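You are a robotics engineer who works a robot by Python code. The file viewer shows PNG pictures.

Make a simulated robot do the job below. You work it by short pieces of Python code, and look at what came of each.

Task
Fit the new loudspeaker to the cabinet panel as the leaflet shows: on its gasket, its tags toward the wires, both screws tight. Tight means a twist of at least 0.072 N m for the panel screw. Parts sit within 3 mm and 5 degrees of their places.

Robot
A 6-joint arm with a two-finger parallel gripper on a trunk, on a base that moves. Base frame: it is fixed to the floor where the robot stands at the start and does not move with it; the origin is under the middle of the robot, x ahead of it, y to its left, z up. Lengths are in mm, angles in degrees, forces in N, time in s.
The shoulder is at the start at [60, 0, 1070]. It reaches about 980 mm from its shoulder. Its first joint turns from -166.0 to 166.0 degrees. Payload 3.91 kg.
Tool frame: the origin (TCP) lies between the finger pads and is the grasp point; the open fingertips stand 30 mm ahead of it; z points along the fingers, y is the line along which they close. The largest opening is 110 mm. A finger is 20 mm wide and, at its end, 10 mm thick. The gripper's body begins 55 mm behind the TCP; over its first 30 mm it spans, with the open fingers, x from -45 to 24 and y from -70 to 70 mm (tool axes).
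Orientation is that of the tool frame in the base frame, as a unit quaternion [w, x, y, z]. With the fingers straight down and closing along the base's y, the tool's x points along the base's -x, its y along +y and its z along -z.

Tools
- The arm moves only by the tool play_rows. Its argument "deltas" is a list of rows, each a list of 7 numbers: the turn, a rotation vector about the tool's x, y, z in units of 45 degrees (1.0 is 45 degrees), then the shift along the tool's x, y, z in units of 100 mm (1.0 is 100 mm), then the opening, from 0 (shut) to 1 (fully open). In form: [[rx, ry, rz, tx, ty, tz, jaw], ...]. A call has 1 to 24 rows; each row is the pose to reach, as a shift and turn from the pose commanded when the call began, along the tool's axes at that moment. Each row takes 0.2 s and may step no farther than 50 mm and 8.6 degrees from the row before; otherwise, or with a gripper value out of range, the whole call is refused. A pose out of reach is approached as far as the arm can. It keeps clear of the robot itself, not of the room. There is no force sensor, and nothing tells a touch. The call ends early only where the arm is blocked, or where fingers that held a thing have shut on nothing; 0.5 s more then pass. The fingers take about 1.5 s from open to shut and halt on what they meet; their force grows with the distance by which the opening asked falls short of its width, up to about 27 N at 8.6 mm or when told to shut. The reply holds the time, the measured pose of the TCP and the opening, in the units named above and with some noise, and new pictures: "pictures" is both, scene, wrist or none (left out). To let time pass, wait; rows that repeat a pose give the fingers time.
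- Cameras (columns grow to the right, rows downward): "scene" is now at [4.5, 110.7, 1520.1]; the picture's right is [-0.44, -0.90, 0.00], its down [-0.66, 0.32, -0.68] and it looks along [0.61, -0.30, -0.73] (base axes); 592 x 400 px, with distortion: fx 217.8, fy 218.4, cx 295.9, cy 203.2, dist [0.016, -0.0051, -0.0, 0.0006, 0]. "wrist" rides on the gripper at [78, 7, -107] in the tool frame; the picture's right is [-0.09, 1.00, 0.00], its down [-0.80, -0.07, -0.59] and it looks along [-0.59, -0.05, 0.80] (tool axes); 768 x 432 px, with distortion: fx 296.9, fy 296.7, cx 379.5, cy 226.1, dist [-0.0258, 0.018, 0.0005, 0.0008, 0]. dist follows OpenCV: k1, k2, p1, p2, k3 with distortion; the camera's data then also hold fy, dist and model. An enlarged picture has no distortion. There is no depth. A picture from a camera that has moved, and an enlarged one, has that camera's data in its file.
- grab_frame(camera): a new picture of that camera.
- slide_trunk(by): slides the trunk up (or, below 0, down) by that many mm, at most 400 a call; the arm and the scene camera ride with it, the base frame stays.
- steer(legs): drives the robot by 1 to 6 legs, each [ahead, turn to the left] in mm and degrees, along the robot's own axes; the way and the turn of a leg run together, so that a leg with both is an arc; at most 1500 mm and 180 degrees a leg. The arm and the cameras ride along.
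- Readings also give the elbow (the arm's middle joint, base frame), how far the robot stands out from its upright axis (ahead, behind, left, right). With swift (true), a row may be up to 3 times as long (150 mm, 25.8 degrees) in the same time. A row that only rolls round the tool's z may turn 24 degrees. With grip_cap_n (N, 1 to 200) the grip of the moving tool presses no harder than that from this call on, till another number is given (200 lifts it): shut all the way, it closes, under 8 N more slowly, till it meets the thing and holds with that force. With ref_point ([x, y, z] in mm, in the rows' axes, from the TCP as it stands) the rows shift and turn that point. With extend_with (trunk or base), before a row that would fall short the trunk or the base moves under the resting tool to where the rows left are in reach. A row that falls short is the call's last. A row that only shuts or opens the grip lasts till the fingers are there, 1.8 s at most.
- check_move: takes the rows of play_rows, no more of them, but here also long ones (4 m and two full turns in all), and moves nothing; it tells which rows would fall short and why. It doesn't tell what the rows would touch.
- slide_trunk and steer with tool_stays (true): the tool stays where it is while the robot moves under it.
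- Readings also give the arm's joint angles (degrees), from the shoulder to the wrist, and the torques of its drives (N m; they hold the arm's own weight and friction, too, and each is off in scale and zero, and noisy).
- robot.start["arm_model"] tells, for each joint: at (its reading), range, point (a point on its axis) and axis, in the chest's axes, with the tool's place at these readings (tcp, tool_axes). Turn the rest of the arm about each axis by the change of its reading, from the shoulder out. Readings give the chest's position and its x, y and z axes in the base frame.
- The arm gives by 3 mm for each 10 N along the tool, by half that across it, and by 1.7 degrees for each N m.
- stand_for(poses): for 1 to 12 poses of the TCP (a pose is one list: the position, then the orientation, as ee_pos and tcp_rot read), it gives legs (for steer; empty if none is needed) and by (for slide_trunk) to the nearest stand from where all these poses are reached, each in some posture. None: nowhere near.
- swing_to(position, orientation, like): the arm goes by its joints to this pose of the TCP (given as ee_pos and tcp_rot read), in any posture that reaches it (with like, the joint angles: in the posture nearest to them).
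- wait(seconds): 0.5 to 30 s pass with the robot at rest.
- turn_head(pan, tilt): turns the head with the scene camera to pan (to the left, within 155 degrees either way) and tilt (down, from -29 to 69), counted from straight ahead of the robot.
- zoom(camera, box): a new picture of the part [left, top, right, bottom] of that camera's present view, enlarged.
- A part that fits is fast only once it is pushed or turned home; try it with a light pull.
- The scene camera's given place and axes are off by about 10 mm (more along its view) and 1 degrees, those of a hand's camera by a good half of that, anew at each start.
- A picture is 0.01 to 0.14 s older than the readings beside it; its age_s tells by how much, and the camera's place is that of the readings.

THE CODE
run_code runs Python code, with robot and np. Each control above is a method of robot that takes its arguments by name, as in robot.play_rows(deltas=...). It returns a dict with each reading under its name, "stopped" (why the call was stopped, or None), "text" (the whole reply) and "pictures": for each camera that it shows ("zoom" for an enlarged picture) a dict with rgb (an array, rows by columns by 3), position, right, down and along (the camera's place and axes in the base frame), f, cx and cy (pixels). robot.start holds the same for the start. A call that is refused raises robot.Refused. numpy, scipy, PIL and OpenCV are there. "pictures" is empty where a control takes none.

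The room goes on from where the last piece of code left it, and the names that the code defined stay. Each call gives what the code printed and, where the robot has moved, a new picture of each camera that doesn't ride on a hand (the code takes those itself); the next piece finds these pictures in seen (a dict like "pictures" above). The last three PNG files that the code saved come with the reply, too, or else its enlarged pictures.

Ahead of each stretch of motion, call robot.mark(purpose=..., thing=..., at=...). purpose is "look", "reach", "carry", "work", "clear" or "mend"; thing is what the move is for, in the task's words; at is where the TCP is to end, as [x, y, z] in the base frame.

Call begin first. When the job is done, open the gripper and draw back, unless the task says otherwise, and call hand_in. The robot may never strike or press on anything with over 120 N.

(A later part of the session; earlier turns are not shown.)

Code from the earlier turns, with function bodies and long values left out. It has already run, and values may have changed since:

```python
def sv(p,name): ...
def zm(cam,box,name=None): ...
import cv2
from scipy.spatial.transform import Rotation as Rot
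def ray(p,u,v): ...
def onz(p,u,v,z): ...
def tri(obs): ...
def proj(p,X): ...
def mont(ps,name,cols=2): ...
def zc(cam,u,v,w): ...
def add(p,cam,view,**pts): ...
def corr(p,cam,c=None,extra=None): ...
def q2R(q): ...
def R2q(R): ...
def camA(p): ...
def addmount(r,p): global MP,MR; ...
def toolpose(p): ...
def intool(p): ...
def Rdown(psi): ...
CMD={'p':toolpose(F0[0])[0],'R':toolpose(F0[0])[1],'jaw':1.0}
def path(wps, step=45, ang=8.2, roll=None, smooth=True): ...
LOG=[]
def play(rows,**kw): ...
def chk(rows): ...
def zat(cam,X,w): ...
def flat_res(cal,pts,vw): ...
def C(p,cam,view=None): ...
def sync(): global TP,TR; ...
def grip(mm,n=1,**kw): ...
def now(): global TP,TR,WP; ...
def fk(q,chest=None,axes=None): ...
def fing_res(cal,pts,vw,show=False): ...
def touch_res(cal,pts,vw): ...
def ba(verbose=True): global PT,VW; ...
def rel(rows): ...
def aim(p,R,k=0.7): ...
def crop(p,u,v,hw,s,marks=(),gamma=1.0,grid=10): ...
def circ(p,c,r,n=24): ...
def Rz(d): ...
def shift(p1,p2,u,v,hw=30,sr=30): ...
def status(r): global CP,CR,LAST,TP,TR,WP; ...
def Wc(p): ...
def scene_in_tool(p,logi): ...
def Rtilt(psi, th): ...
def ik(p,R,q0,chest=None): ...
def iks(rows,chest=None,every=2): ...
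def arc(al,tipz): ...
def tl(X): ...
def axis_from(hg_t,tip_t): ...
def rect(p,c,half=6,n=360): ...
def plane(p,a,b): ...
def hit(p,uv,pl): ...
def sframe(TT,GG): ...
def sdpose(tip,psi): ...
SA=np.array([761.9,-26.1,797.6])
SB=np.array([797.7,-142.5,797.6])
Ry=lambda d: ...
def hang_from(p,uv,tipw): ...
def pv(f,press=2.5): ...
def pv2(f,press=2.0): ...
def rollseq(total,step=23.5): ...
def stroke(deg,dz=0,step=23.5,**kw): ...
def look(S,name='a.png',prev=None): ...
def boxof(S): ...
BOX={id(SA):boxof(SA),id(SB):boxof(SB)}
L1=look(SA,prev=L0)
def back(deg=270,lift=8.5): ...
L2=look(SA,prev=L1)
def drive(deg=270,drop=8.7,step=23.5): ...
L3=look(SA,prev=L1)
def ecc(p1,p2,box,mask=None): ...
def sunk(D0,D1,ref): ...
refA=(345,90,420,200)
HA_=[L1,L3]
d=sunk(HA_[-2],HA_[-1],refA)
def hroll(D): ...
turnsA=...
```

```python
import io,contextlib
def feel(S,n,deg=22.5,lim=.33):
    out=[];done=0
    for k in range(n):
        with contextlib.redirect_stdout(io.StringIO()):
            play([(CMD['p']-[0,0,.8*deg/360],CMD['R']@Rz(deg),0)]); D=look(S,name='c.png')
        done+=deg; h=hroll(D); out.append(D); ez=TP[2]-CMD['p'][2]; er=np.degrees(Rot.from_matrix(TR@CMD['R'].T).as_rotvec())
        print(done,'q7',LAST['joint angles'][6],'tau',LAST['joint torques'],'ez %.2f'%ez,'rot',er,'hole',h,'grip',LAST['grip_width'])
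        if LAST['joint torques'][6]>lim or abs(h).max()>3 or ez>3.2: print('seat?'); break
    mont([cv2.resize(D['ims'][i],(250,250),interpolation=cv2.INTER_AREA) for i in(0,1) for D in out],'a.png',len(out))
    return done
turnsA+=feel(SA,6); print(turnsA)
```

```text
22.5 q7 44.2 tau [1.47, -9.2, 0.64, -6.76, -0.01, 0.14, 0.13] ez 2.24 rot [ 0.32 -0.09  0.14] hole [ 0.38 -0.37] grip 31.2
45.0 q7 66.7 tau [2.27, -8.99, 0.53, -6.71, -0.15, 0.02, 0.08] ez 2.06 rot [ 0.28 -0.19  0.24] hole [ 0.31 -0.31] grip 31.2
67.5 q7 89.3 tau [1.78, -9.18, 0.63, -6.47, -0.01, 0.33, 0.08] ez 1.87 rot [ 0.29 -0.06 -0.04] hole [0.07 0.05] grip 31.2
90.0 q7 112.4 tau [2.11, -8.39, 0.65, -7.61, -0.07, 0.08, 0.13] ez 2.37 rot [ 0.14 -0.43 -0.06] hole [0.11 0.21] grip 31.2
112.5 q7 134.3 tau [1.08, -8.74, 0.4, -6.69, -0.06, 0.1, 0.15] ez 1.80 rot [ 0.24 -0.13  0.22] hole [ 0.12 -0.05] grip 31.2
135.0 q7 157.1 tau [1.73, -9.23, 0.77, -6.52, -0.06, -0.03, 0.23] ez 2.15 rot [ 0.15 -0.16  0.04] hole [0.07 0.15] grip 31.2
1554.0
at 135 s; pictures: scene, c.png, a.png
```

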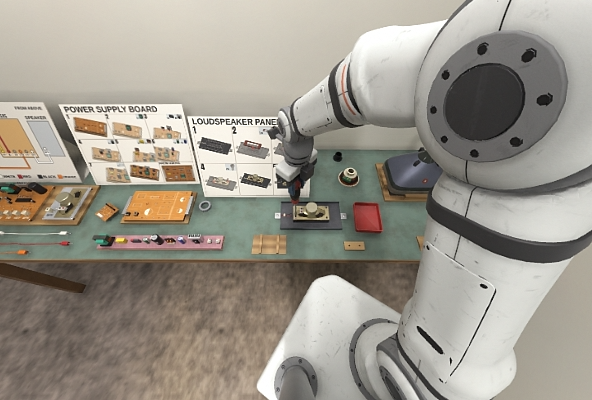

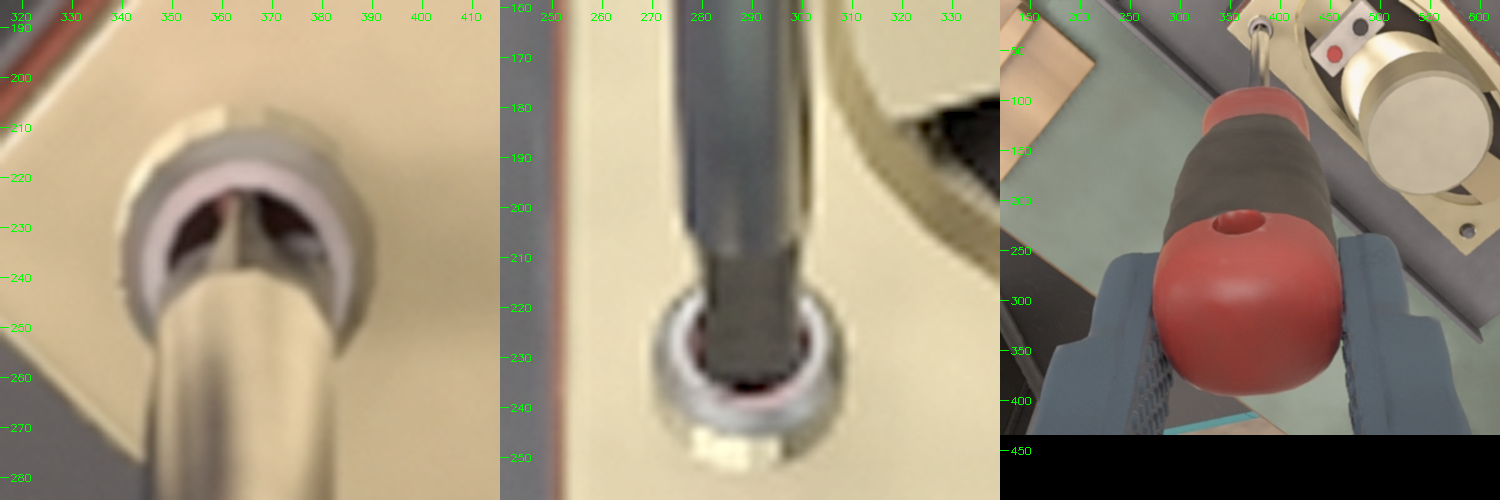

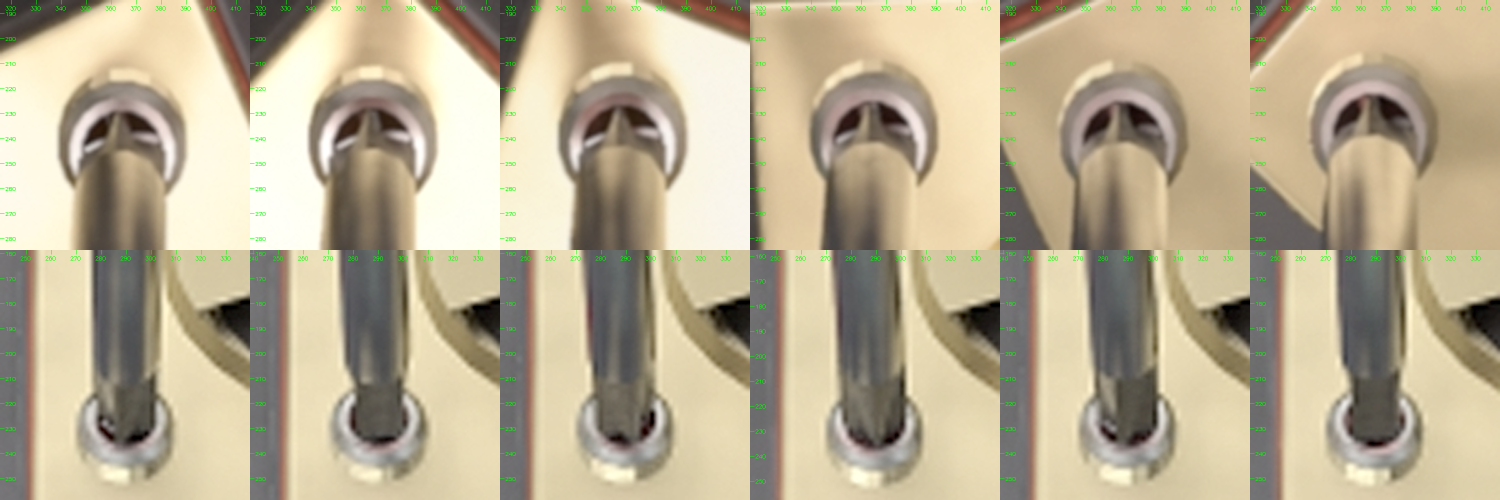

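```python
HA_.append(look(SA,prev=HA_[-1],name='b.png')); print(sunk(HA_[-2],HA_[-1],refA))
rows=back(); p1,R1_,_=rows[-1]
play(rows+[(p1-[0,0,9.1*f],R1_,0) for f in(.45,.8,1)])
turnsA+=feel(SA,12); print(turnsA)
```

```text
0.45904240138094193
t 138.4 stop None TP [762.21 -26.17 997.3 ] ee [-0.31  0.57  0.8 ] cam [-0.54 -0.85 -0.15] err [0.81 0.03 2.45] rot err [-0.03  0.06 -0.15] grip 31.2
   q [-57.5, 20.0, 0.0, 114.2, 0.0, 45.9, -112.6] tau [0.74, -9.3, 0.25, -7.17, -0.03, -0.09, 0.21] chest [284.4, -166.5, 1069.7]
22.5 q7 -90.4 tau [1.19, -8.73, 0.21, -7.43, -0.09, 0.07, 0.21] ez 2.84 rot [-0.08 -0.06  0.25] hole [0.27 0.24] grip 31.2
45.0 q7 -67.5 tau [1.21, -9.29, 0.48, -7.14, -0.15, -0.1, 0.12] ez 2.56 rot [-0.07 -0.1  -0.01] hole [0.01 0.37] grip 31.2
67.5 q7 -45.2 tau [1.26, -8.97, 0.57, -7.61, -0.04, 0.06, 0.15] ez 2.19 rot [-0.04 -0.18  0.28] hole [-0.07  0.39] grip 31.2
90.0 q7 -22.3 tau [0.8, -9.08, 0.63, -7.21, -0.2, -0.07, 0.11] ez 2.34 rot [-0.15 -0.21 -0.01] hole [0.13 0.13] grip 31.2
112.5 q7 0.1 tau [1.88, -10.09, 0.21, -7.72, 0.02, -0.13, 0.17] ez 2.50 rot [-0.19 -0.09 -0.03] hole [0.45 0.08] grip 31.2
135.0 q7 22.5 tau [1.16, -9.87, 0.37, -8.23, -0.19, 0.07, 0.12] ez 2.61 rot [-0.11 -0.26  0.05] hole [0.63 0.32] grip 31.2
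157.5 q7 45.0 tau [2.04, -8.85, 0.69, -7.54, 0.04, 0.03, 0.15] ez 2.83 rot [-0.11 -0.08  0.04] hole [0.3  0.12] grip 31.2
180.0 q7 67.4 tau [1.96, -9.74, 0.54, -8.25, 0.02, 0.17, 0.09] ez 2.64 rot [-0.18 -0.11  0.1 ] hole [0.17 0.1 ] grip 31.2
202.5 q7 90.0 tau [1.03, -9.93, 0.64, -7.71, -0.04, 0.09, 0.12] ez 2.50 rot [-0.08 -0.21  0.12] hole [-0.04  0.31] grip 31.2
225.0 q7 112.4 tau [1.58, -8.78, 0.7, -6.99, 0.23, 0.36, 0.37] ez 2.22 rot [-0.14 -0.1   0.3 ] hole [0.11 0.24] grip 31.2
seat?
1779.0
at 145 s; pictures: scene, b.png, c.png
```

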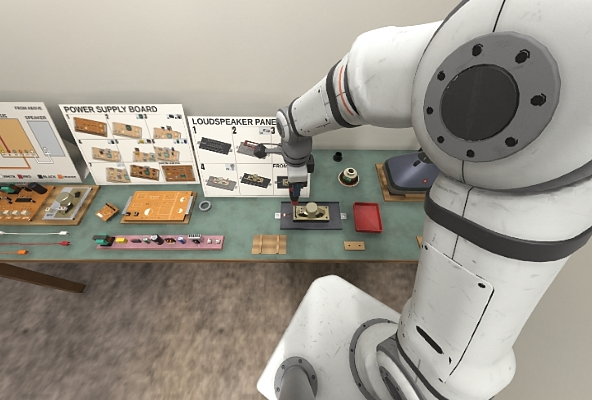

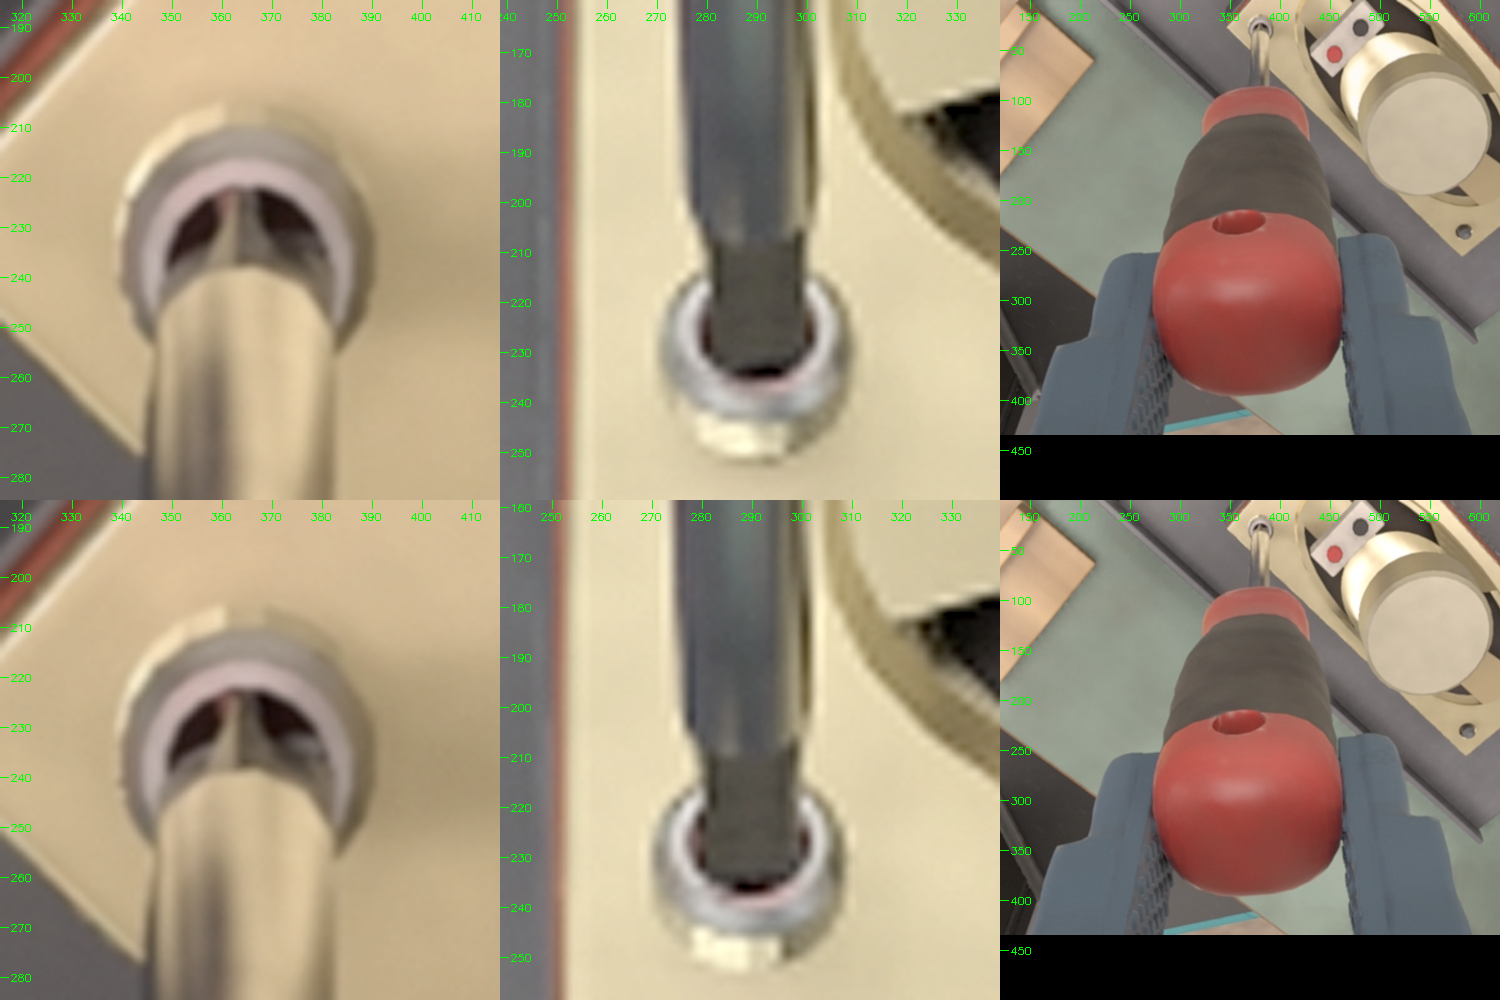

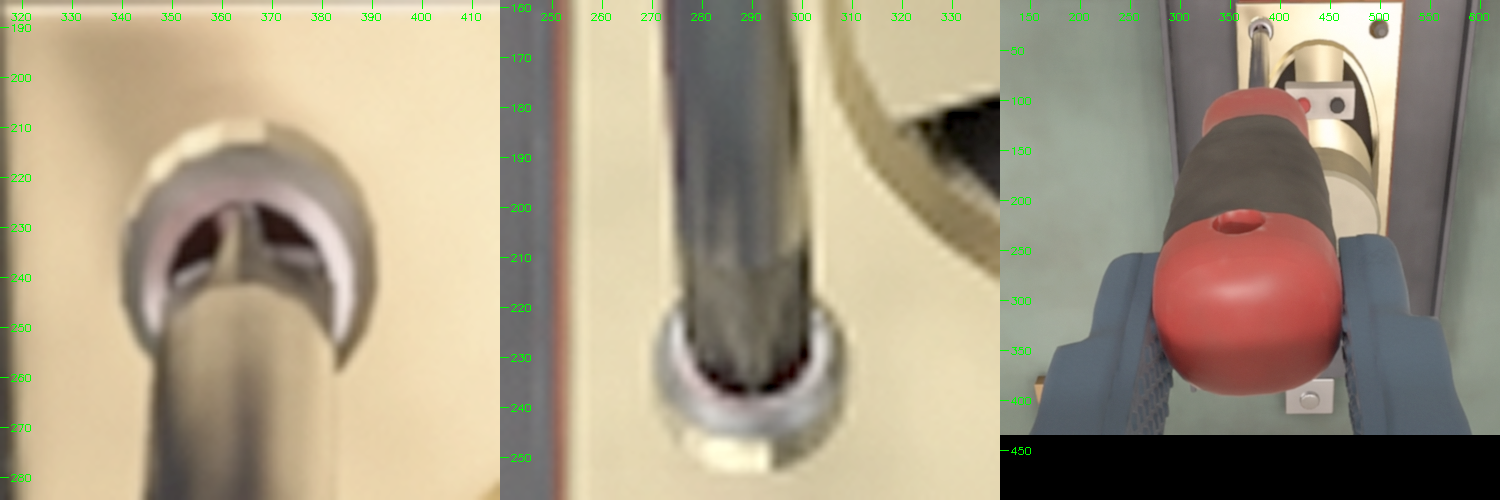

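```python
base=[r_['joint torques'][6] for r_,p in LOG if 95<r_['t']<LAST['t']-.1]; print(np.mean(base),np.std(base),len(base))
for k in range(3):
    r=robot.wait(seconds=0.5); print(r['joint torques'],r['joint angles'][6])
```

```text
0.1577777777777778 0.04637474834379823 27
[1.47, -8.94, 0.5, -6.87, 0.15, 0.24, 0.34] 112.4
[1.29, -8.95, 0.55, -6.78, 0.15, 0.27, 0.24] 112.5
[1.41, -8.77, 0.63, -7.07, 0.14, 0.25, 0.26] 112.5
at 146 s; pictures: scene
```

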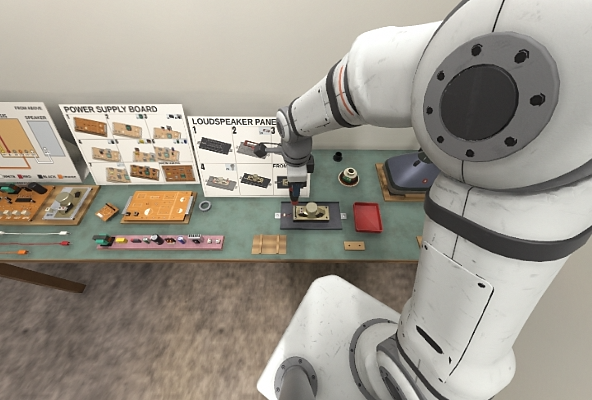

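```python
tA=[.37,.34,.24,.26]
for k in range(3):
    r=robot.wait(seconds=0.5); tA.append(r['joint torques'][6])
print(tA,np.mean(tA[1:]),np.mean([r_['joint torques'][6] for r_,p in LOG if r_['t']<95]))
```

```text
[0.37, 0.34, 0.24, 0.26, 0.15, 0.27, 0.21] 0.24500000000000002 0.12291666666666667
at 148 s; pictures: scene
```

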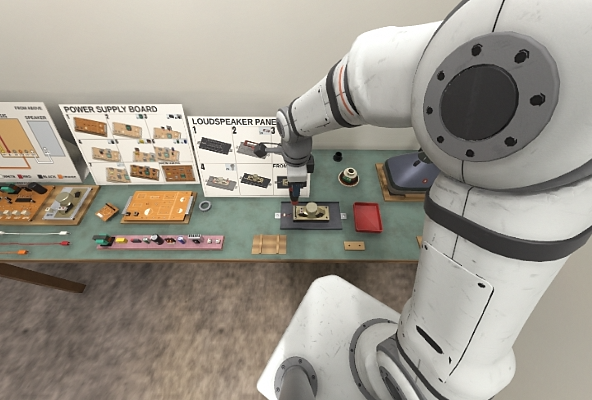

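```python
Lb=look(SA,name='c.png')
play([(CMD['p'],CMD['R']@Rz(d),0) for d in (3,6)]); turnsA+=6
tA2=[LAST['joint torques'][6]]+[robot.wait(seconds=0.5)['joint torques'][6] for k in range(2)]; print(tA2)
L5=look(SA,prev=Lb); print(hroll(L5))
```

```text
t 148.5 stop None TP [761.79 -25.97 996.58] ee [-0.59  0.37  0.22] cam [-0.54 -0.49 -0.05] err [0.39 0.23 2.23] rot err [ 0.   -0.18  0.33] grip 31.2
   q [-57.5, 19.9, 0.0, 114.4, 0.0, 45.5, 118.0] tau [0.88, -9.43, 0.64, -6.64, 0.09, 0.19, 0.45] chest [284.2, -166.5, 1069.6]
[0.45, 0.27, 0.31]
[0.02 0.05]
at 150 s; pictures: scene, c.png, a.png
```

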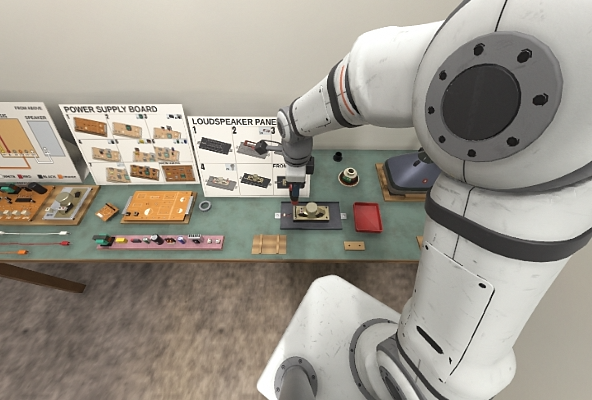

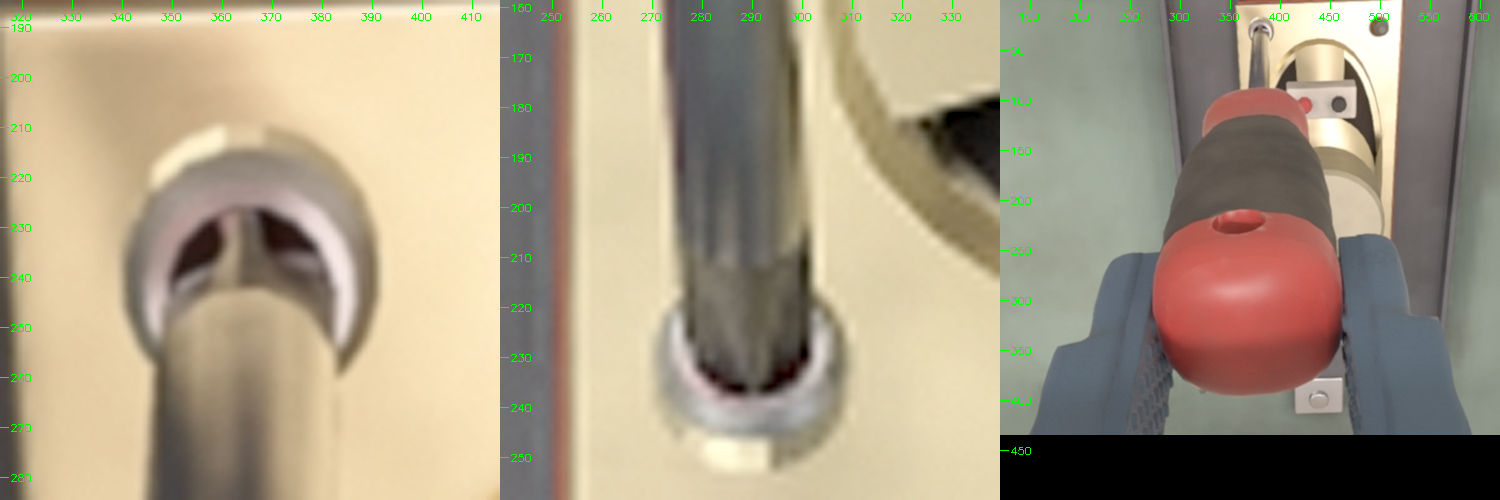

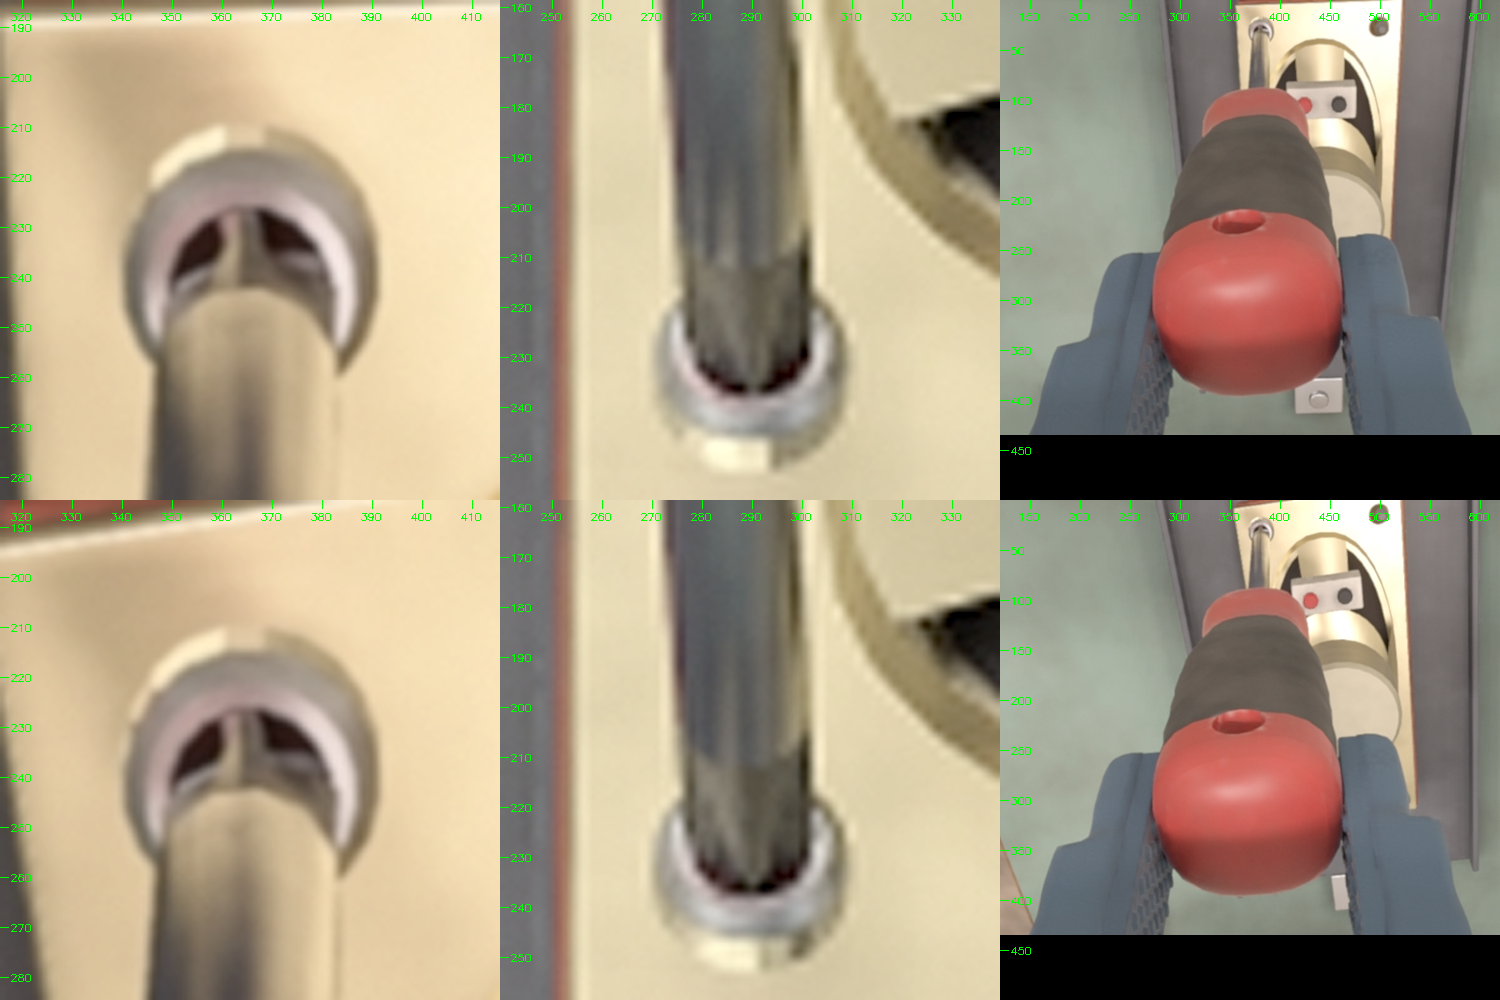

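```python
robot.mark(purpose='carry',thing='screwdriver',at=[797.7,-142.5,1009])
p0=CMD['p'].copy();R0=CMD['R'].copy(); psi0=np.degrees(np.arctan2(R0[1,0],R0[0,0])); tot=-(342.0-psi0); print(psi0,tot)
pB_=np.array([797.7,-142.5,1008.5])
zs=[1002,1014,1029,1041,1049,1053,1055,1055,1054,1051,1045,1035,1024,1015,1010,1008.5]
fs=[0,0,.01,.05,.14,.27,.42,.57,.72,.85,.94,.99,1,1,1,1]
rs=np.concatenate([[0,0],rollseq(tot,23.8)]); rs=np.concatenate([rs,[tot]*(16-len(rs))])
rows=[(np.array([*(p0+(pB_-p0)*f)[:2],z]),R0@Rz(d),0) for z,f,d in zip(zs,fs,rs)]
try: play(rows)
except robot.Refused as e:
    print(e)
    rs=np.concatenate([[0],-8.4*np.arange(0,15)])
    rows=[(np.array([*(p0+(pB_-p0)*f)[:2],z]),R0@Rz(d),0) for z,f,d in zip(zs,fs,rs)]
    rows+=[(pB_,R0@Rz(rs[-1]+d),0) for d in rollseq(tot-rs[-1],23.8)]; print(len(rows)); play(rows)
M0=look(SB,prev=L2)
sv(zm('scene',BOX[id(SA)]),'b.png')
```

```text
84.0 -258.0
row 3 steps farther than a row can; nothing moved
23
t 154.7 stop None TP [ 798.7  -141.73 1007.89] ee [-0.3   1.03 -0.59] cam [-0.87 -0.94  0.18] err [ 1.    0.77 -0.61] rot err [ 0.06  0.17 -0.28] grip 31.2
   q [-42.5, 19.6, 0.0, 112.5, 0.1, 48.0, -154.5] tau [1.37, -11.29, 0.53, -9.79, -0.08, -0.09, 0.19] chest [284.7, -166.4, 1069.5]
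at 155 s; pictures: scene, a.png, b.png
```

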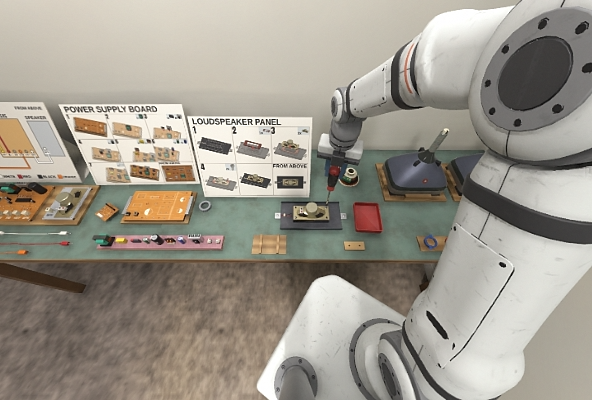

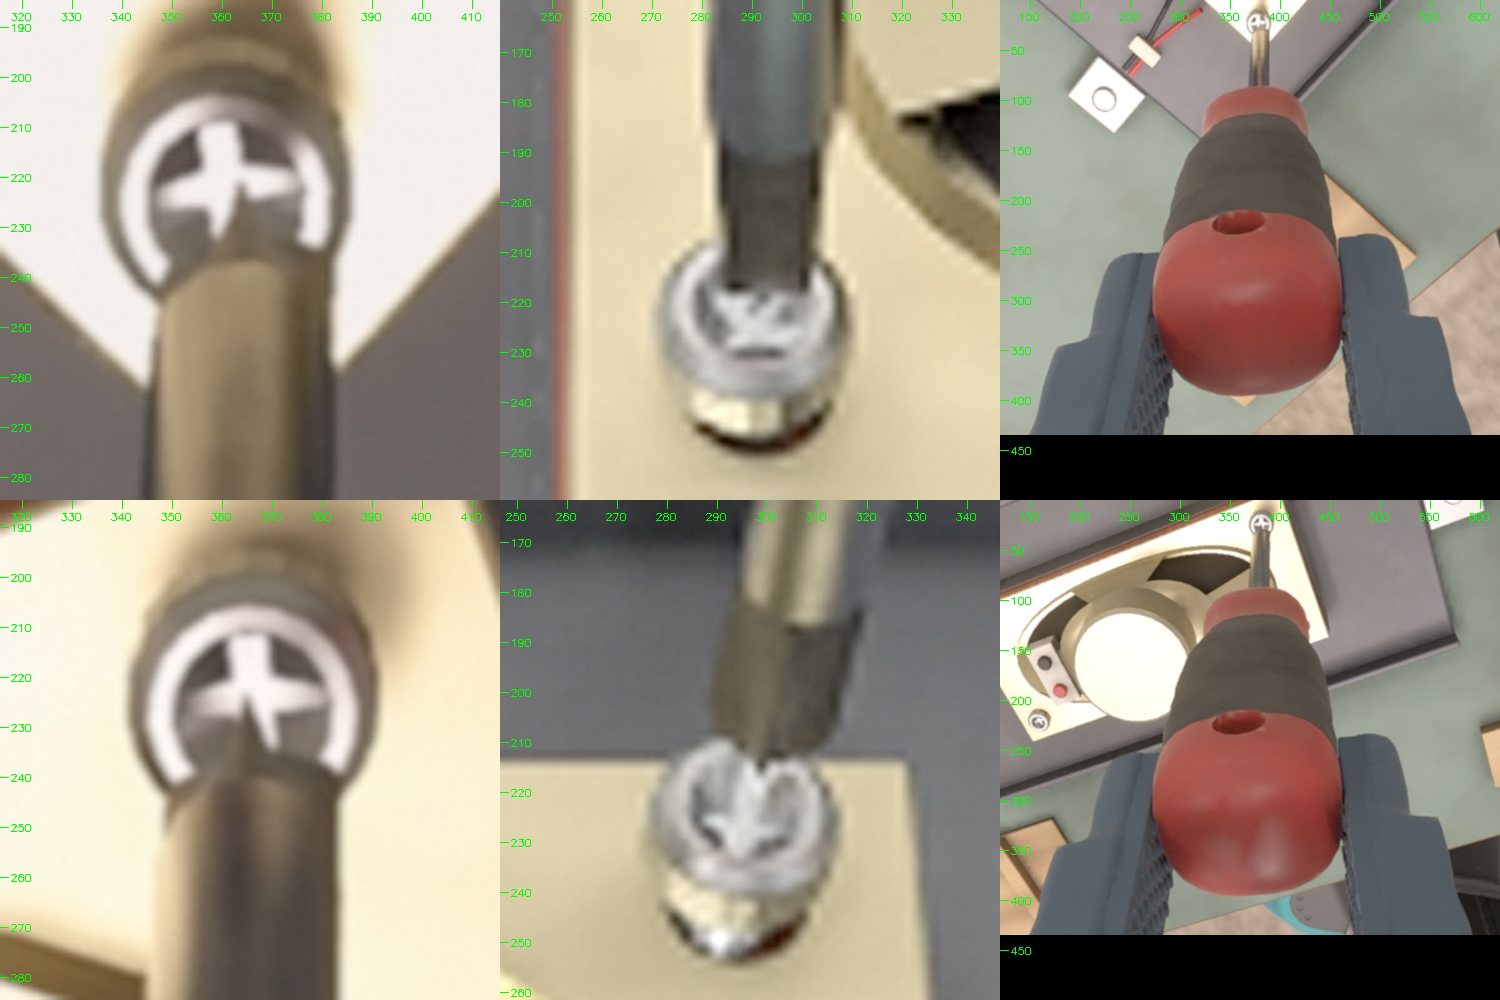

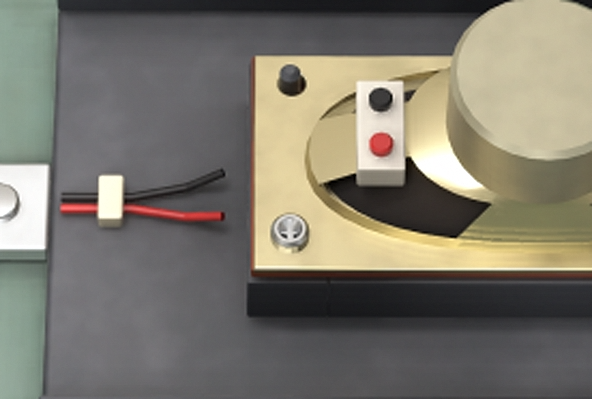

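```python
robot.mark(purpose='work',thing='panel screw',at=[797.7,-142.5,997])
play(drive(315,drop=9.3)); turnsB=315
HB_=[look(SB,prev=M0)]; print(hroll(HB_[-1]))
```

```text
t 159.0 stop None TP [ 797.89 -142.3  1000.04] ee [-1.59  1.    0.66] cam [ 0.29 -1.05 -0.49] err [0.19 0.2  1.54] rot err [-0.01 -0.06 -0.28] grip 31.2
   q [-42.5, 20.2, 0.0, 113.2, 0.0, 46.5, 160.6] tau [1.55, -9.94, 0.49, -8.38, -0.01, -0.01, 0.2] chest [284.5, -166.5, 1069.5]
[-0.22  0.28]
at 159 s; pictures: scene, a.png
```

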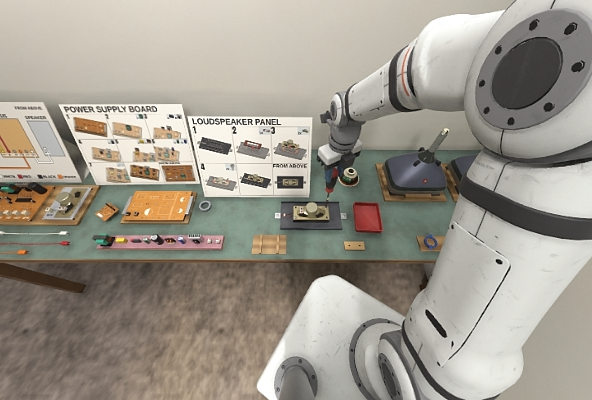

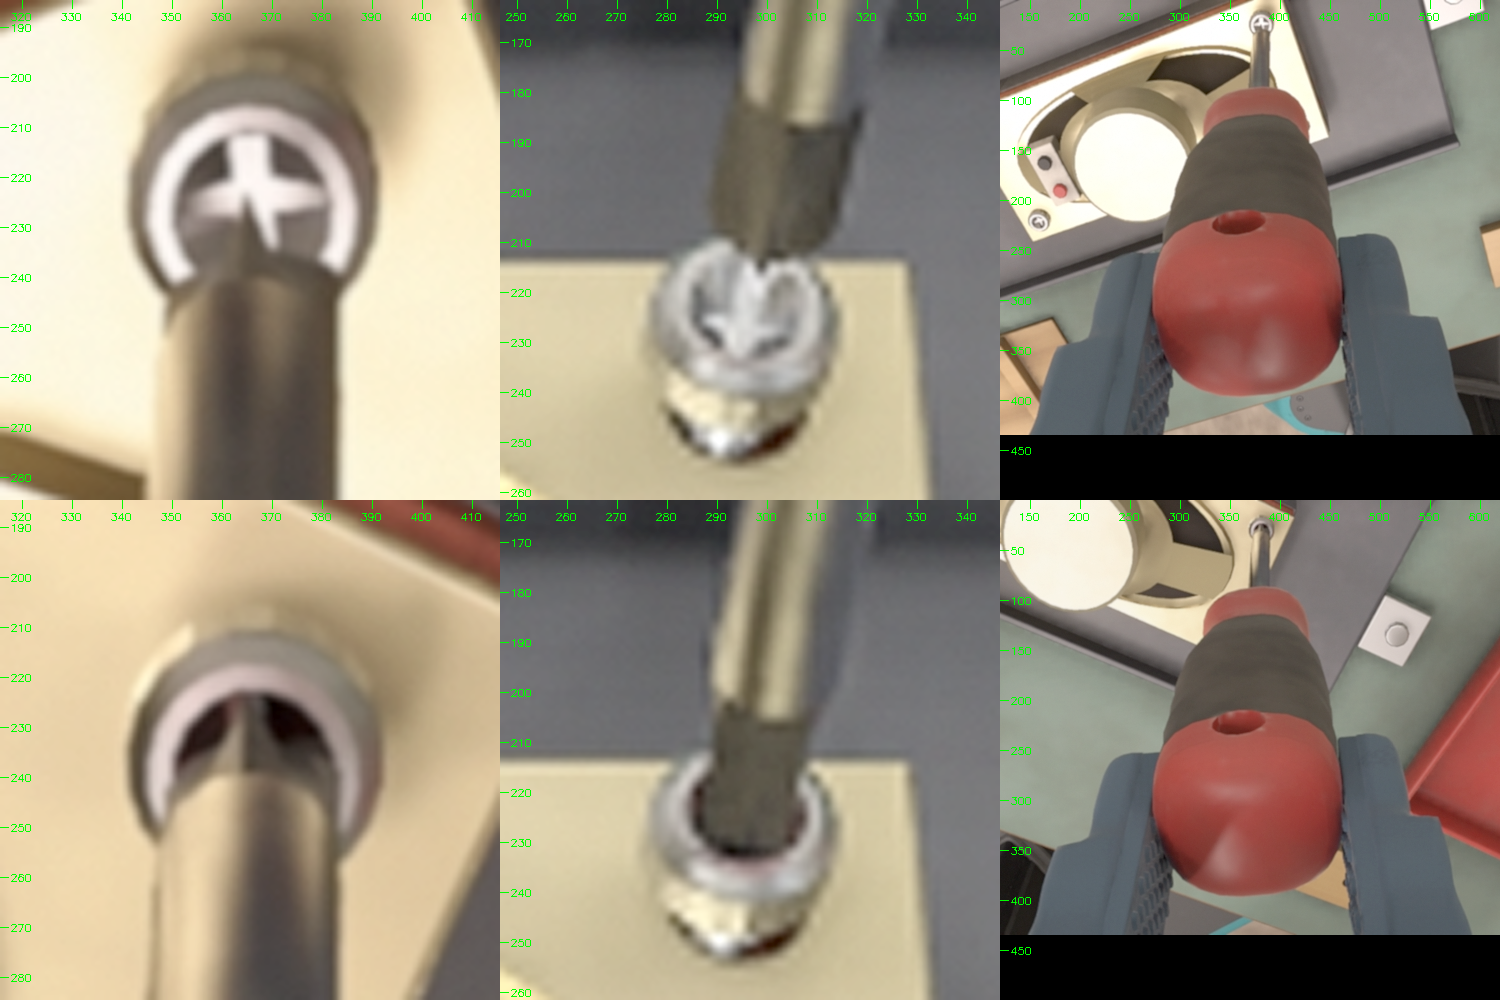

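```python
refB=(150,225,272,340)
for k in range(4):
    play(back()); play(drive(drop=8.55)); turnsB+=270
    HB_.append(look(SB,prev=HB_[-1])); d=sunk(HB_[-2],HB_[-1],refB); h=hroll(HB_[-1]); print('>>',turnsB,d,h)
    if d<.4 or abs(h).max()>3 or LAST['joint torques'][6]>.31 or TP[2]-CMD['p'][2]>3.2: break
```

```text
t 162.4 stop None TP [ 798.18 -141.94 1007.63] ee [-0.08  0.74  1.07] cam [-1.12 -0.84 -0.37] err [0.48 0.56 0.63] rot err [-0.19  0.16 -0.3 ] grip 31.2
   q [-42.6, 19.7, 0.0, 112.6, -0.2, 47.9, -109.1] tau [2.04, -10.92, 0.42, -9.41, -0.13, -0.08, 0.18] chest [284.7, -166.4, 1069.5]
t 166.2 stop None TP [ 798.45 -142.58  999.25] ee [-0.65  0.98 -0.25] cam [-0.43 -1.61 -0.02] err [ 0.75 -0.08  1.4 ] rot err [ 0.01  0.03 -0.18] grip 31.2
   q [-42.5, 20.3, 0.0, 113.1, 0.1, 46.6, 160.4] tau [1.53, -10.5, 0.68, -9.04, -0.09, -0.08, 0.2] chest [284.6, -166.5, 1069.5]
>> 585 0.3703157666703345 [-0.2   0.09]
at 166 s; pictures: scene, a.png
```

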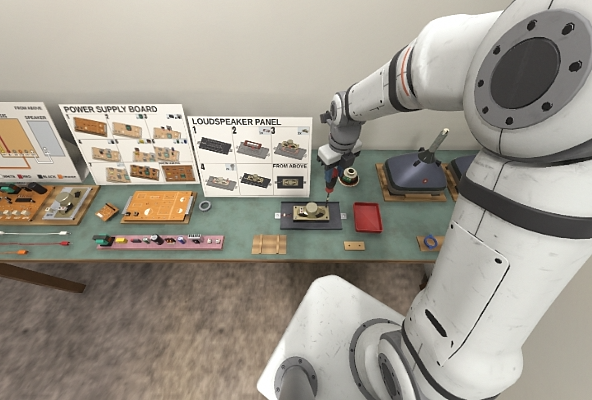

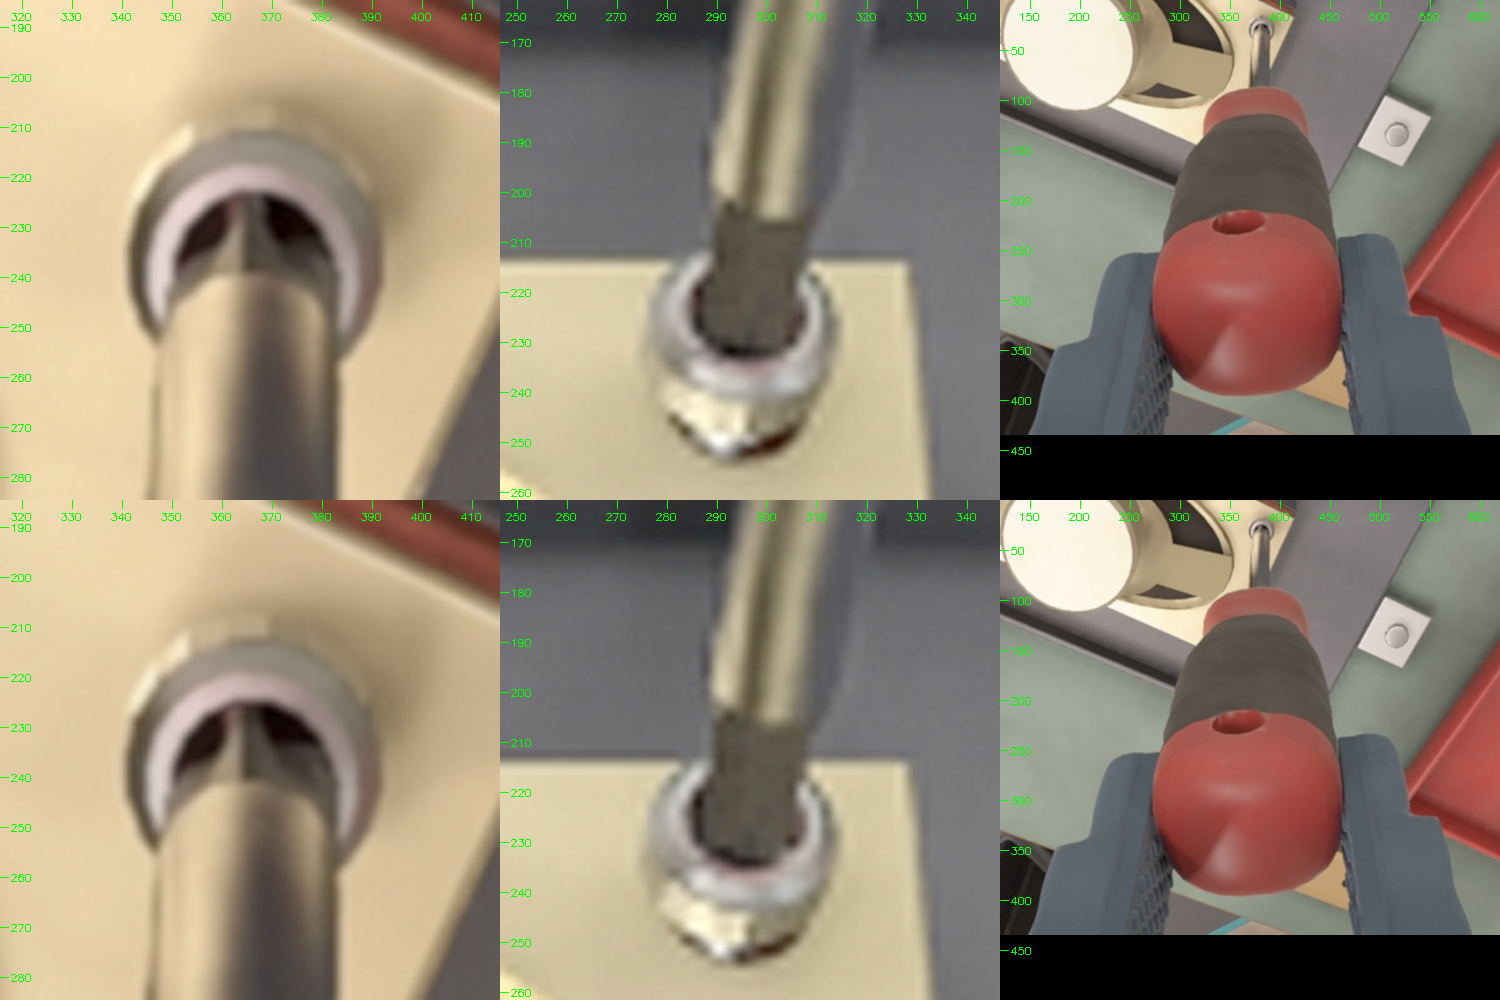

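```python
def sunkB(D0,D1): return (ecc(D0['s'],D1['s'],(280,220,312,245))-ecc(D0['s'],D1['s'],refB))[1]/2.2
print(sunkB(HB_[0],HB_[1]))
for k in range(3):
    play(back()); play(drive(drop=8.7 if k==0 else 8.55)); turnsB+=270
    HB_.append(look(SB,prev=HB_[-1])); d=sunkB(HB_[-2],HB_[-1]); h=hroll(HB_[-1]); print('>>',turnsB,d,h)
    if d<.4 or abs(h).max()>3 or LAST['joint torques'][6]>.31 or TP[2]-CMD['p'][2]>3.2: break
```

```text
0.5558361
t 169.5 stop None TP [ 798.42 -142.14 1006.9 ] ee [-0.42  0.74  0.1 ] cam [-0.58 -0.7   0.23] err [0.72 0.36 0.55] rot err [-0.08  0.11 -0.14] grip 31.2
   q [-42.6, 19.7, 0.0, 112.7, -0.1, 47.7, -109.4] tau [1.68, -11.43, 0.5, -9.5, -0.05, -0.08, 0.18] chest [284.8, -167.0, 1069.7]
t 173.2 stop None TP [ 798.1  -142.42  998.88] ee [-0.1   1.32  0.12] cam [-0.43 -1.15 -0.32] err [0.4  0.08 1.83] rot err [-0.11 -0.15 -0.34] grip 31.2
   q [-42.6, 20.2, 0.0, 113.4, -0.2, 46.2, 160.9] tau [1.28, -9.61, 0.68, -8.34, -0.13, 0.1, 0.18] chest [284.4, -167.1, 1069.7]
>> 855 0.64988565 [-0.14 -0.01]
t 176.7 stop None TP [ 798.32 -142.58 1006.31] ee [ 0.68  0.38 -0.11] cam [-1.33 -0.34  0.26] err [ 0.62 -0.08  0.76] rot err [ 0.1   0.08 -0.15] grip 31.2
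   q [-42.5, 19.7, 0.0, 112.8, 0.1, 47.6, -109.6] tau [1.01, -10.72, 0.65, -9.88, -0.2, 0.05, 0.18] chest [284.7, -167.1, 1069.7]
t 180.4 stop None TP [ 798.04 -142.38  998.27] ee [-0.24  0.88 -0.47] cam [-0.99 -0.69  0.31] err [0.34 0.12 1.87] rot err [ 0.08  0.08 -0.23] grip 31.2
   q [-42.5, 20.4, 0.0, 113.2, 0.1, 46.4, 160.5] tau [1.75, -9.93, 0.41, -8.22, -0.03, -0.12, 0.21] chest [284.5, -167.1, 1069.7]
>> 1125 0.5443712 [-0.17  0.29]
t 183.8 stop None TP [ 798.28 -141.36 1004.82] ee [-0.68  0.16  0.08] cam [-0.56  0.37 -0.18] err [ 0.58  1.14 -0.08] rot err [-0.19  0.24 -0.08] grip 31.2
   q [-42.7, 19.9, 0.0, 112.7, -0.3, 47.6, -109.2] tau [1.51, -11.5, 0.72, -9.67, -0.01, -0.07, 0.18] chest [284.8, -167.0, 1069.7]
t 187.4 stop None TP [ 798.01 -143.04  997.6 ] ee [-0.91  0.64  0.1 ] cam [ 0.11 -0.5   0.06] err [ 0.31 -0.54  1.85] rot err [ 0.16 -0.1  -0.19] grip 31.2
   q [-42.4, 20.4, 0.0, 113.4, 0.2, 46.1, 160.3] tau [1.54, -9.71, 0.26, -8.69, -0.06, 0.0, 0.19] chest [284.4, -167.1, 1069.7]
>> 1395 0.5984358 [-0.19  0.09]
at 187 s; pictures: scene, a.png
```

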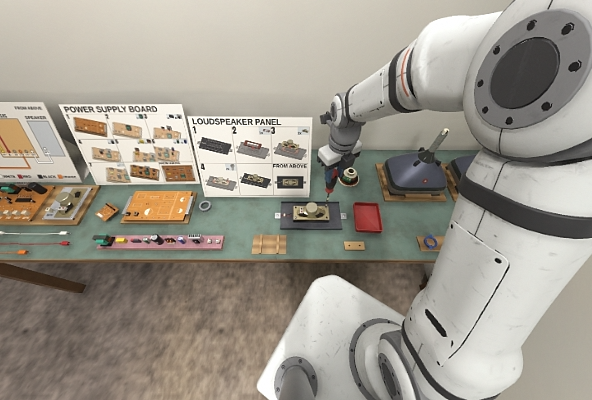

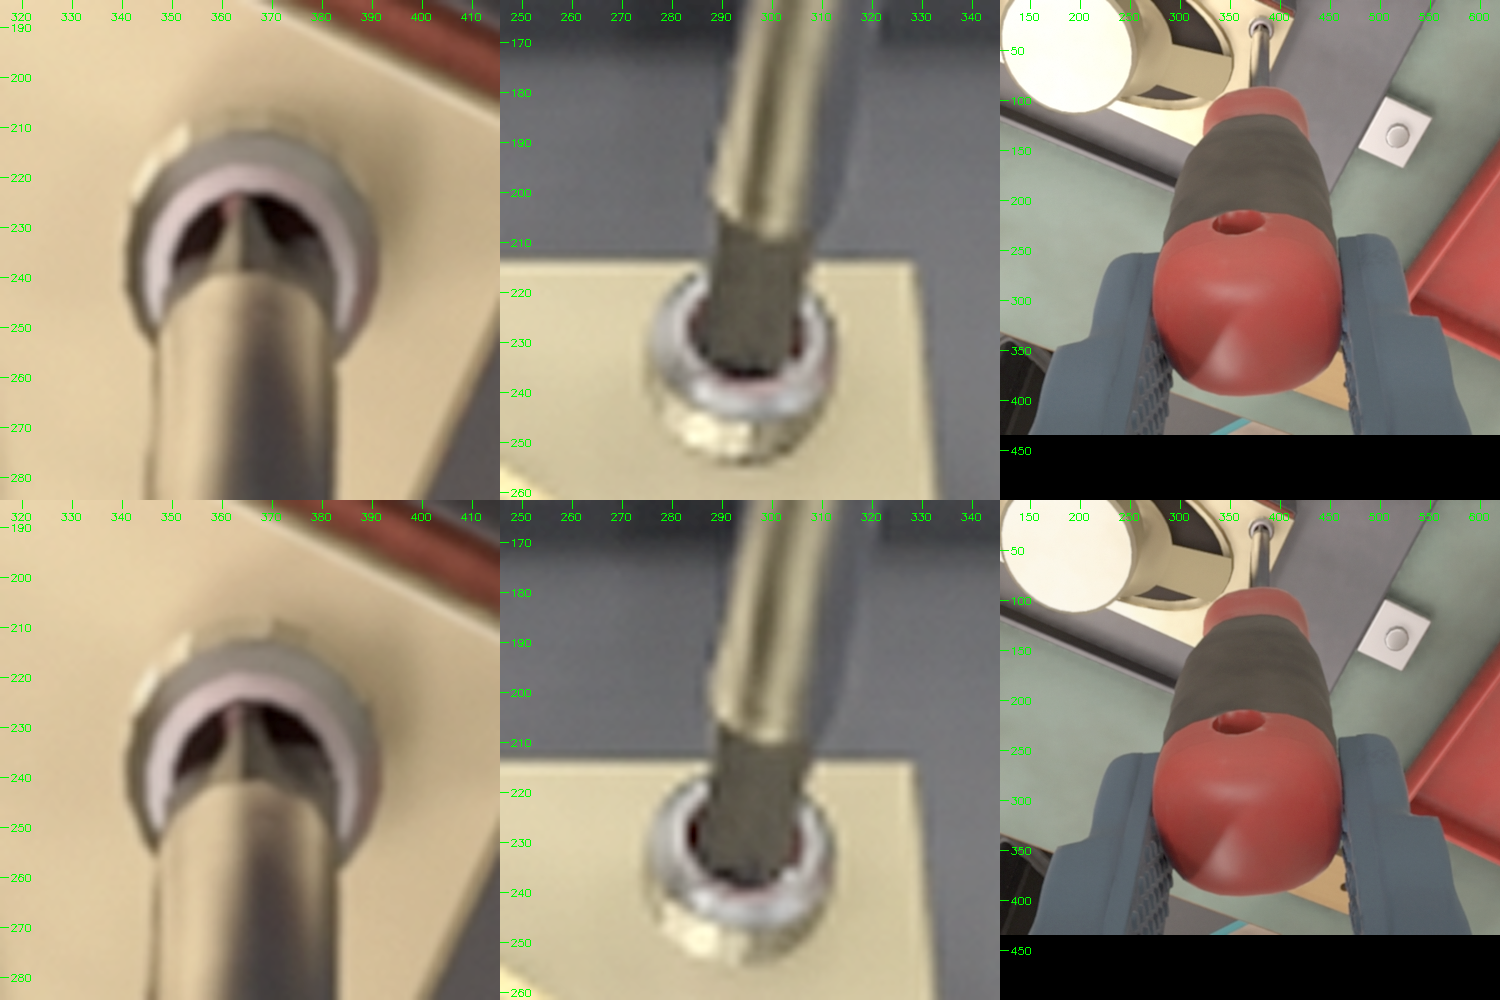

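```python
play(back()); play(drive(202.5,drop=8.8)); turnsB+=202.5
if LAST['joint torques'][6]<.3:
    n=feel(SB,3,lim=.29); turnsB+=n
    if LAST['joint torques'][6]<.29:
        rows=back(180); p1,R1_,_=rows[-1]
        play(rows+[(p1-[0,0,8.8*f],R1_,0) for f in(.45,.8,1)])
        turnsB+=feel(SB,8,lim=.28)
print(turnsB)
```

```text
t 190.8 stop None TP [ 797.94 -142.25 1005.18] ee [ 0.16  0.95 -0.28] cam [-0.82 -0.01  0.05] err [0.24 0.25 0.93] rot err [ 0.03 -0.17  0.  ] grip 31.2
   q [-42.5, 19.6, 0.0, 113.1, -0.1, 47.1, -109.6] tau [1.13, -11.58, 0.49, -9.36, -0.12, -0.13, 0.22] chest [284.6, -167.1, 1069.7]
t 193.8 stop None TP [ 798.73 -143.27  997.58] ee [-0.83  0.17  0.12] cam [ 0.16 -0.38  0.11] err [ 1.03 -0.77  2.58] rot err [-0.14  0.13 -0.22] grip 31.2
   q [-42.5, 20.6, 0.0, 113.1, -0.1, 46.5, 93.1] tau [1.14, -9.74, 0.64, -8.67, -0.11, 0.0, 0.17] chest [284.4, -167.1, 1069.7]
22.5 q7 115.6 tau [1.19, -9.77, 0.59, -8.48, -0.1, 0.03, 0.11] ez 2.21 rot [-0.12  0.29 -0.25] hole [-0.15  0.89] grip 31.2
45.0 q7 138.0 tau [1.06, -10.25, 0.52, -8.16, -0.19, -0.13, 0.21] ez 2.41 rot [-0.13  0.11 -0.21] hole [-0.12  0.63] grip 31.2
67.5 q7 160.5 tau [1.41, -9.89, 0.86, -8.25, -0.12, -0.18, 0.13] ez 2.40 rot [-0.03  0.18 -0.19] hole [-0.18  0.59] grip 31.2
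t 198.9 stop None TP [ 798.9  -142.85  997.28] ee [-0.9  -0.25  0.22] cam [ 0.83 -0.12  0.72] err [ 1.2  -0.35  2.73] rot err [ 0.05  0.02 -0.08] grip 31.2
   q [-42.5, 20.6, 0.0, 113.3, 0.1, 46.2, -19.7] tau [1.67, -9.8, 0.06, -8.76, -0.14, 0.05, 0.18] chest [284.5, -167.0, 1069.8]
22.5 q7 2.7 tau [1.53, -10.19, 0.18, -8.05, 0.04, 0.3, 0.21] ez 2.89 rot [-0.   -0.24  0.23] hole [0.56 0.87] grip 31.2
45.0 q7 25.5 tau [1.28, -10.12, 0.67, -8.35, -0.18, -0.14, 0.14] ez 2.61 rot [-0.08 -0.21  0.01] hole [0.3  0.95] grip 31.2
67.5 q7 47.8 tau [1.63, -11.03, 0.45, -8.7, 0.01, -0.16, 0.18] ez 3.15 rot [-0.2  -0.11  0.21] hole [0.14 0.92] grip 31.2
90.0 q7 70.2 tau [1.75, -9.97, 0.59, -8.28, 0.06, -0.36, 0.22] ez 2.49 rot [-0.21  0.22  0.29] hole [-0.13  1.13] grip 31.2
112.5 q7 92.9 tau [1.3, -9.51, 0.43, -8.69, -0.02, 0.04, 0.38] ez 2.71 rot [-0.15  0.24 -0.01] hole [-0.23  1.25] grip 31.2
seat?
1777.5
at 202 s; pictures: scene, c.png, a.png
```

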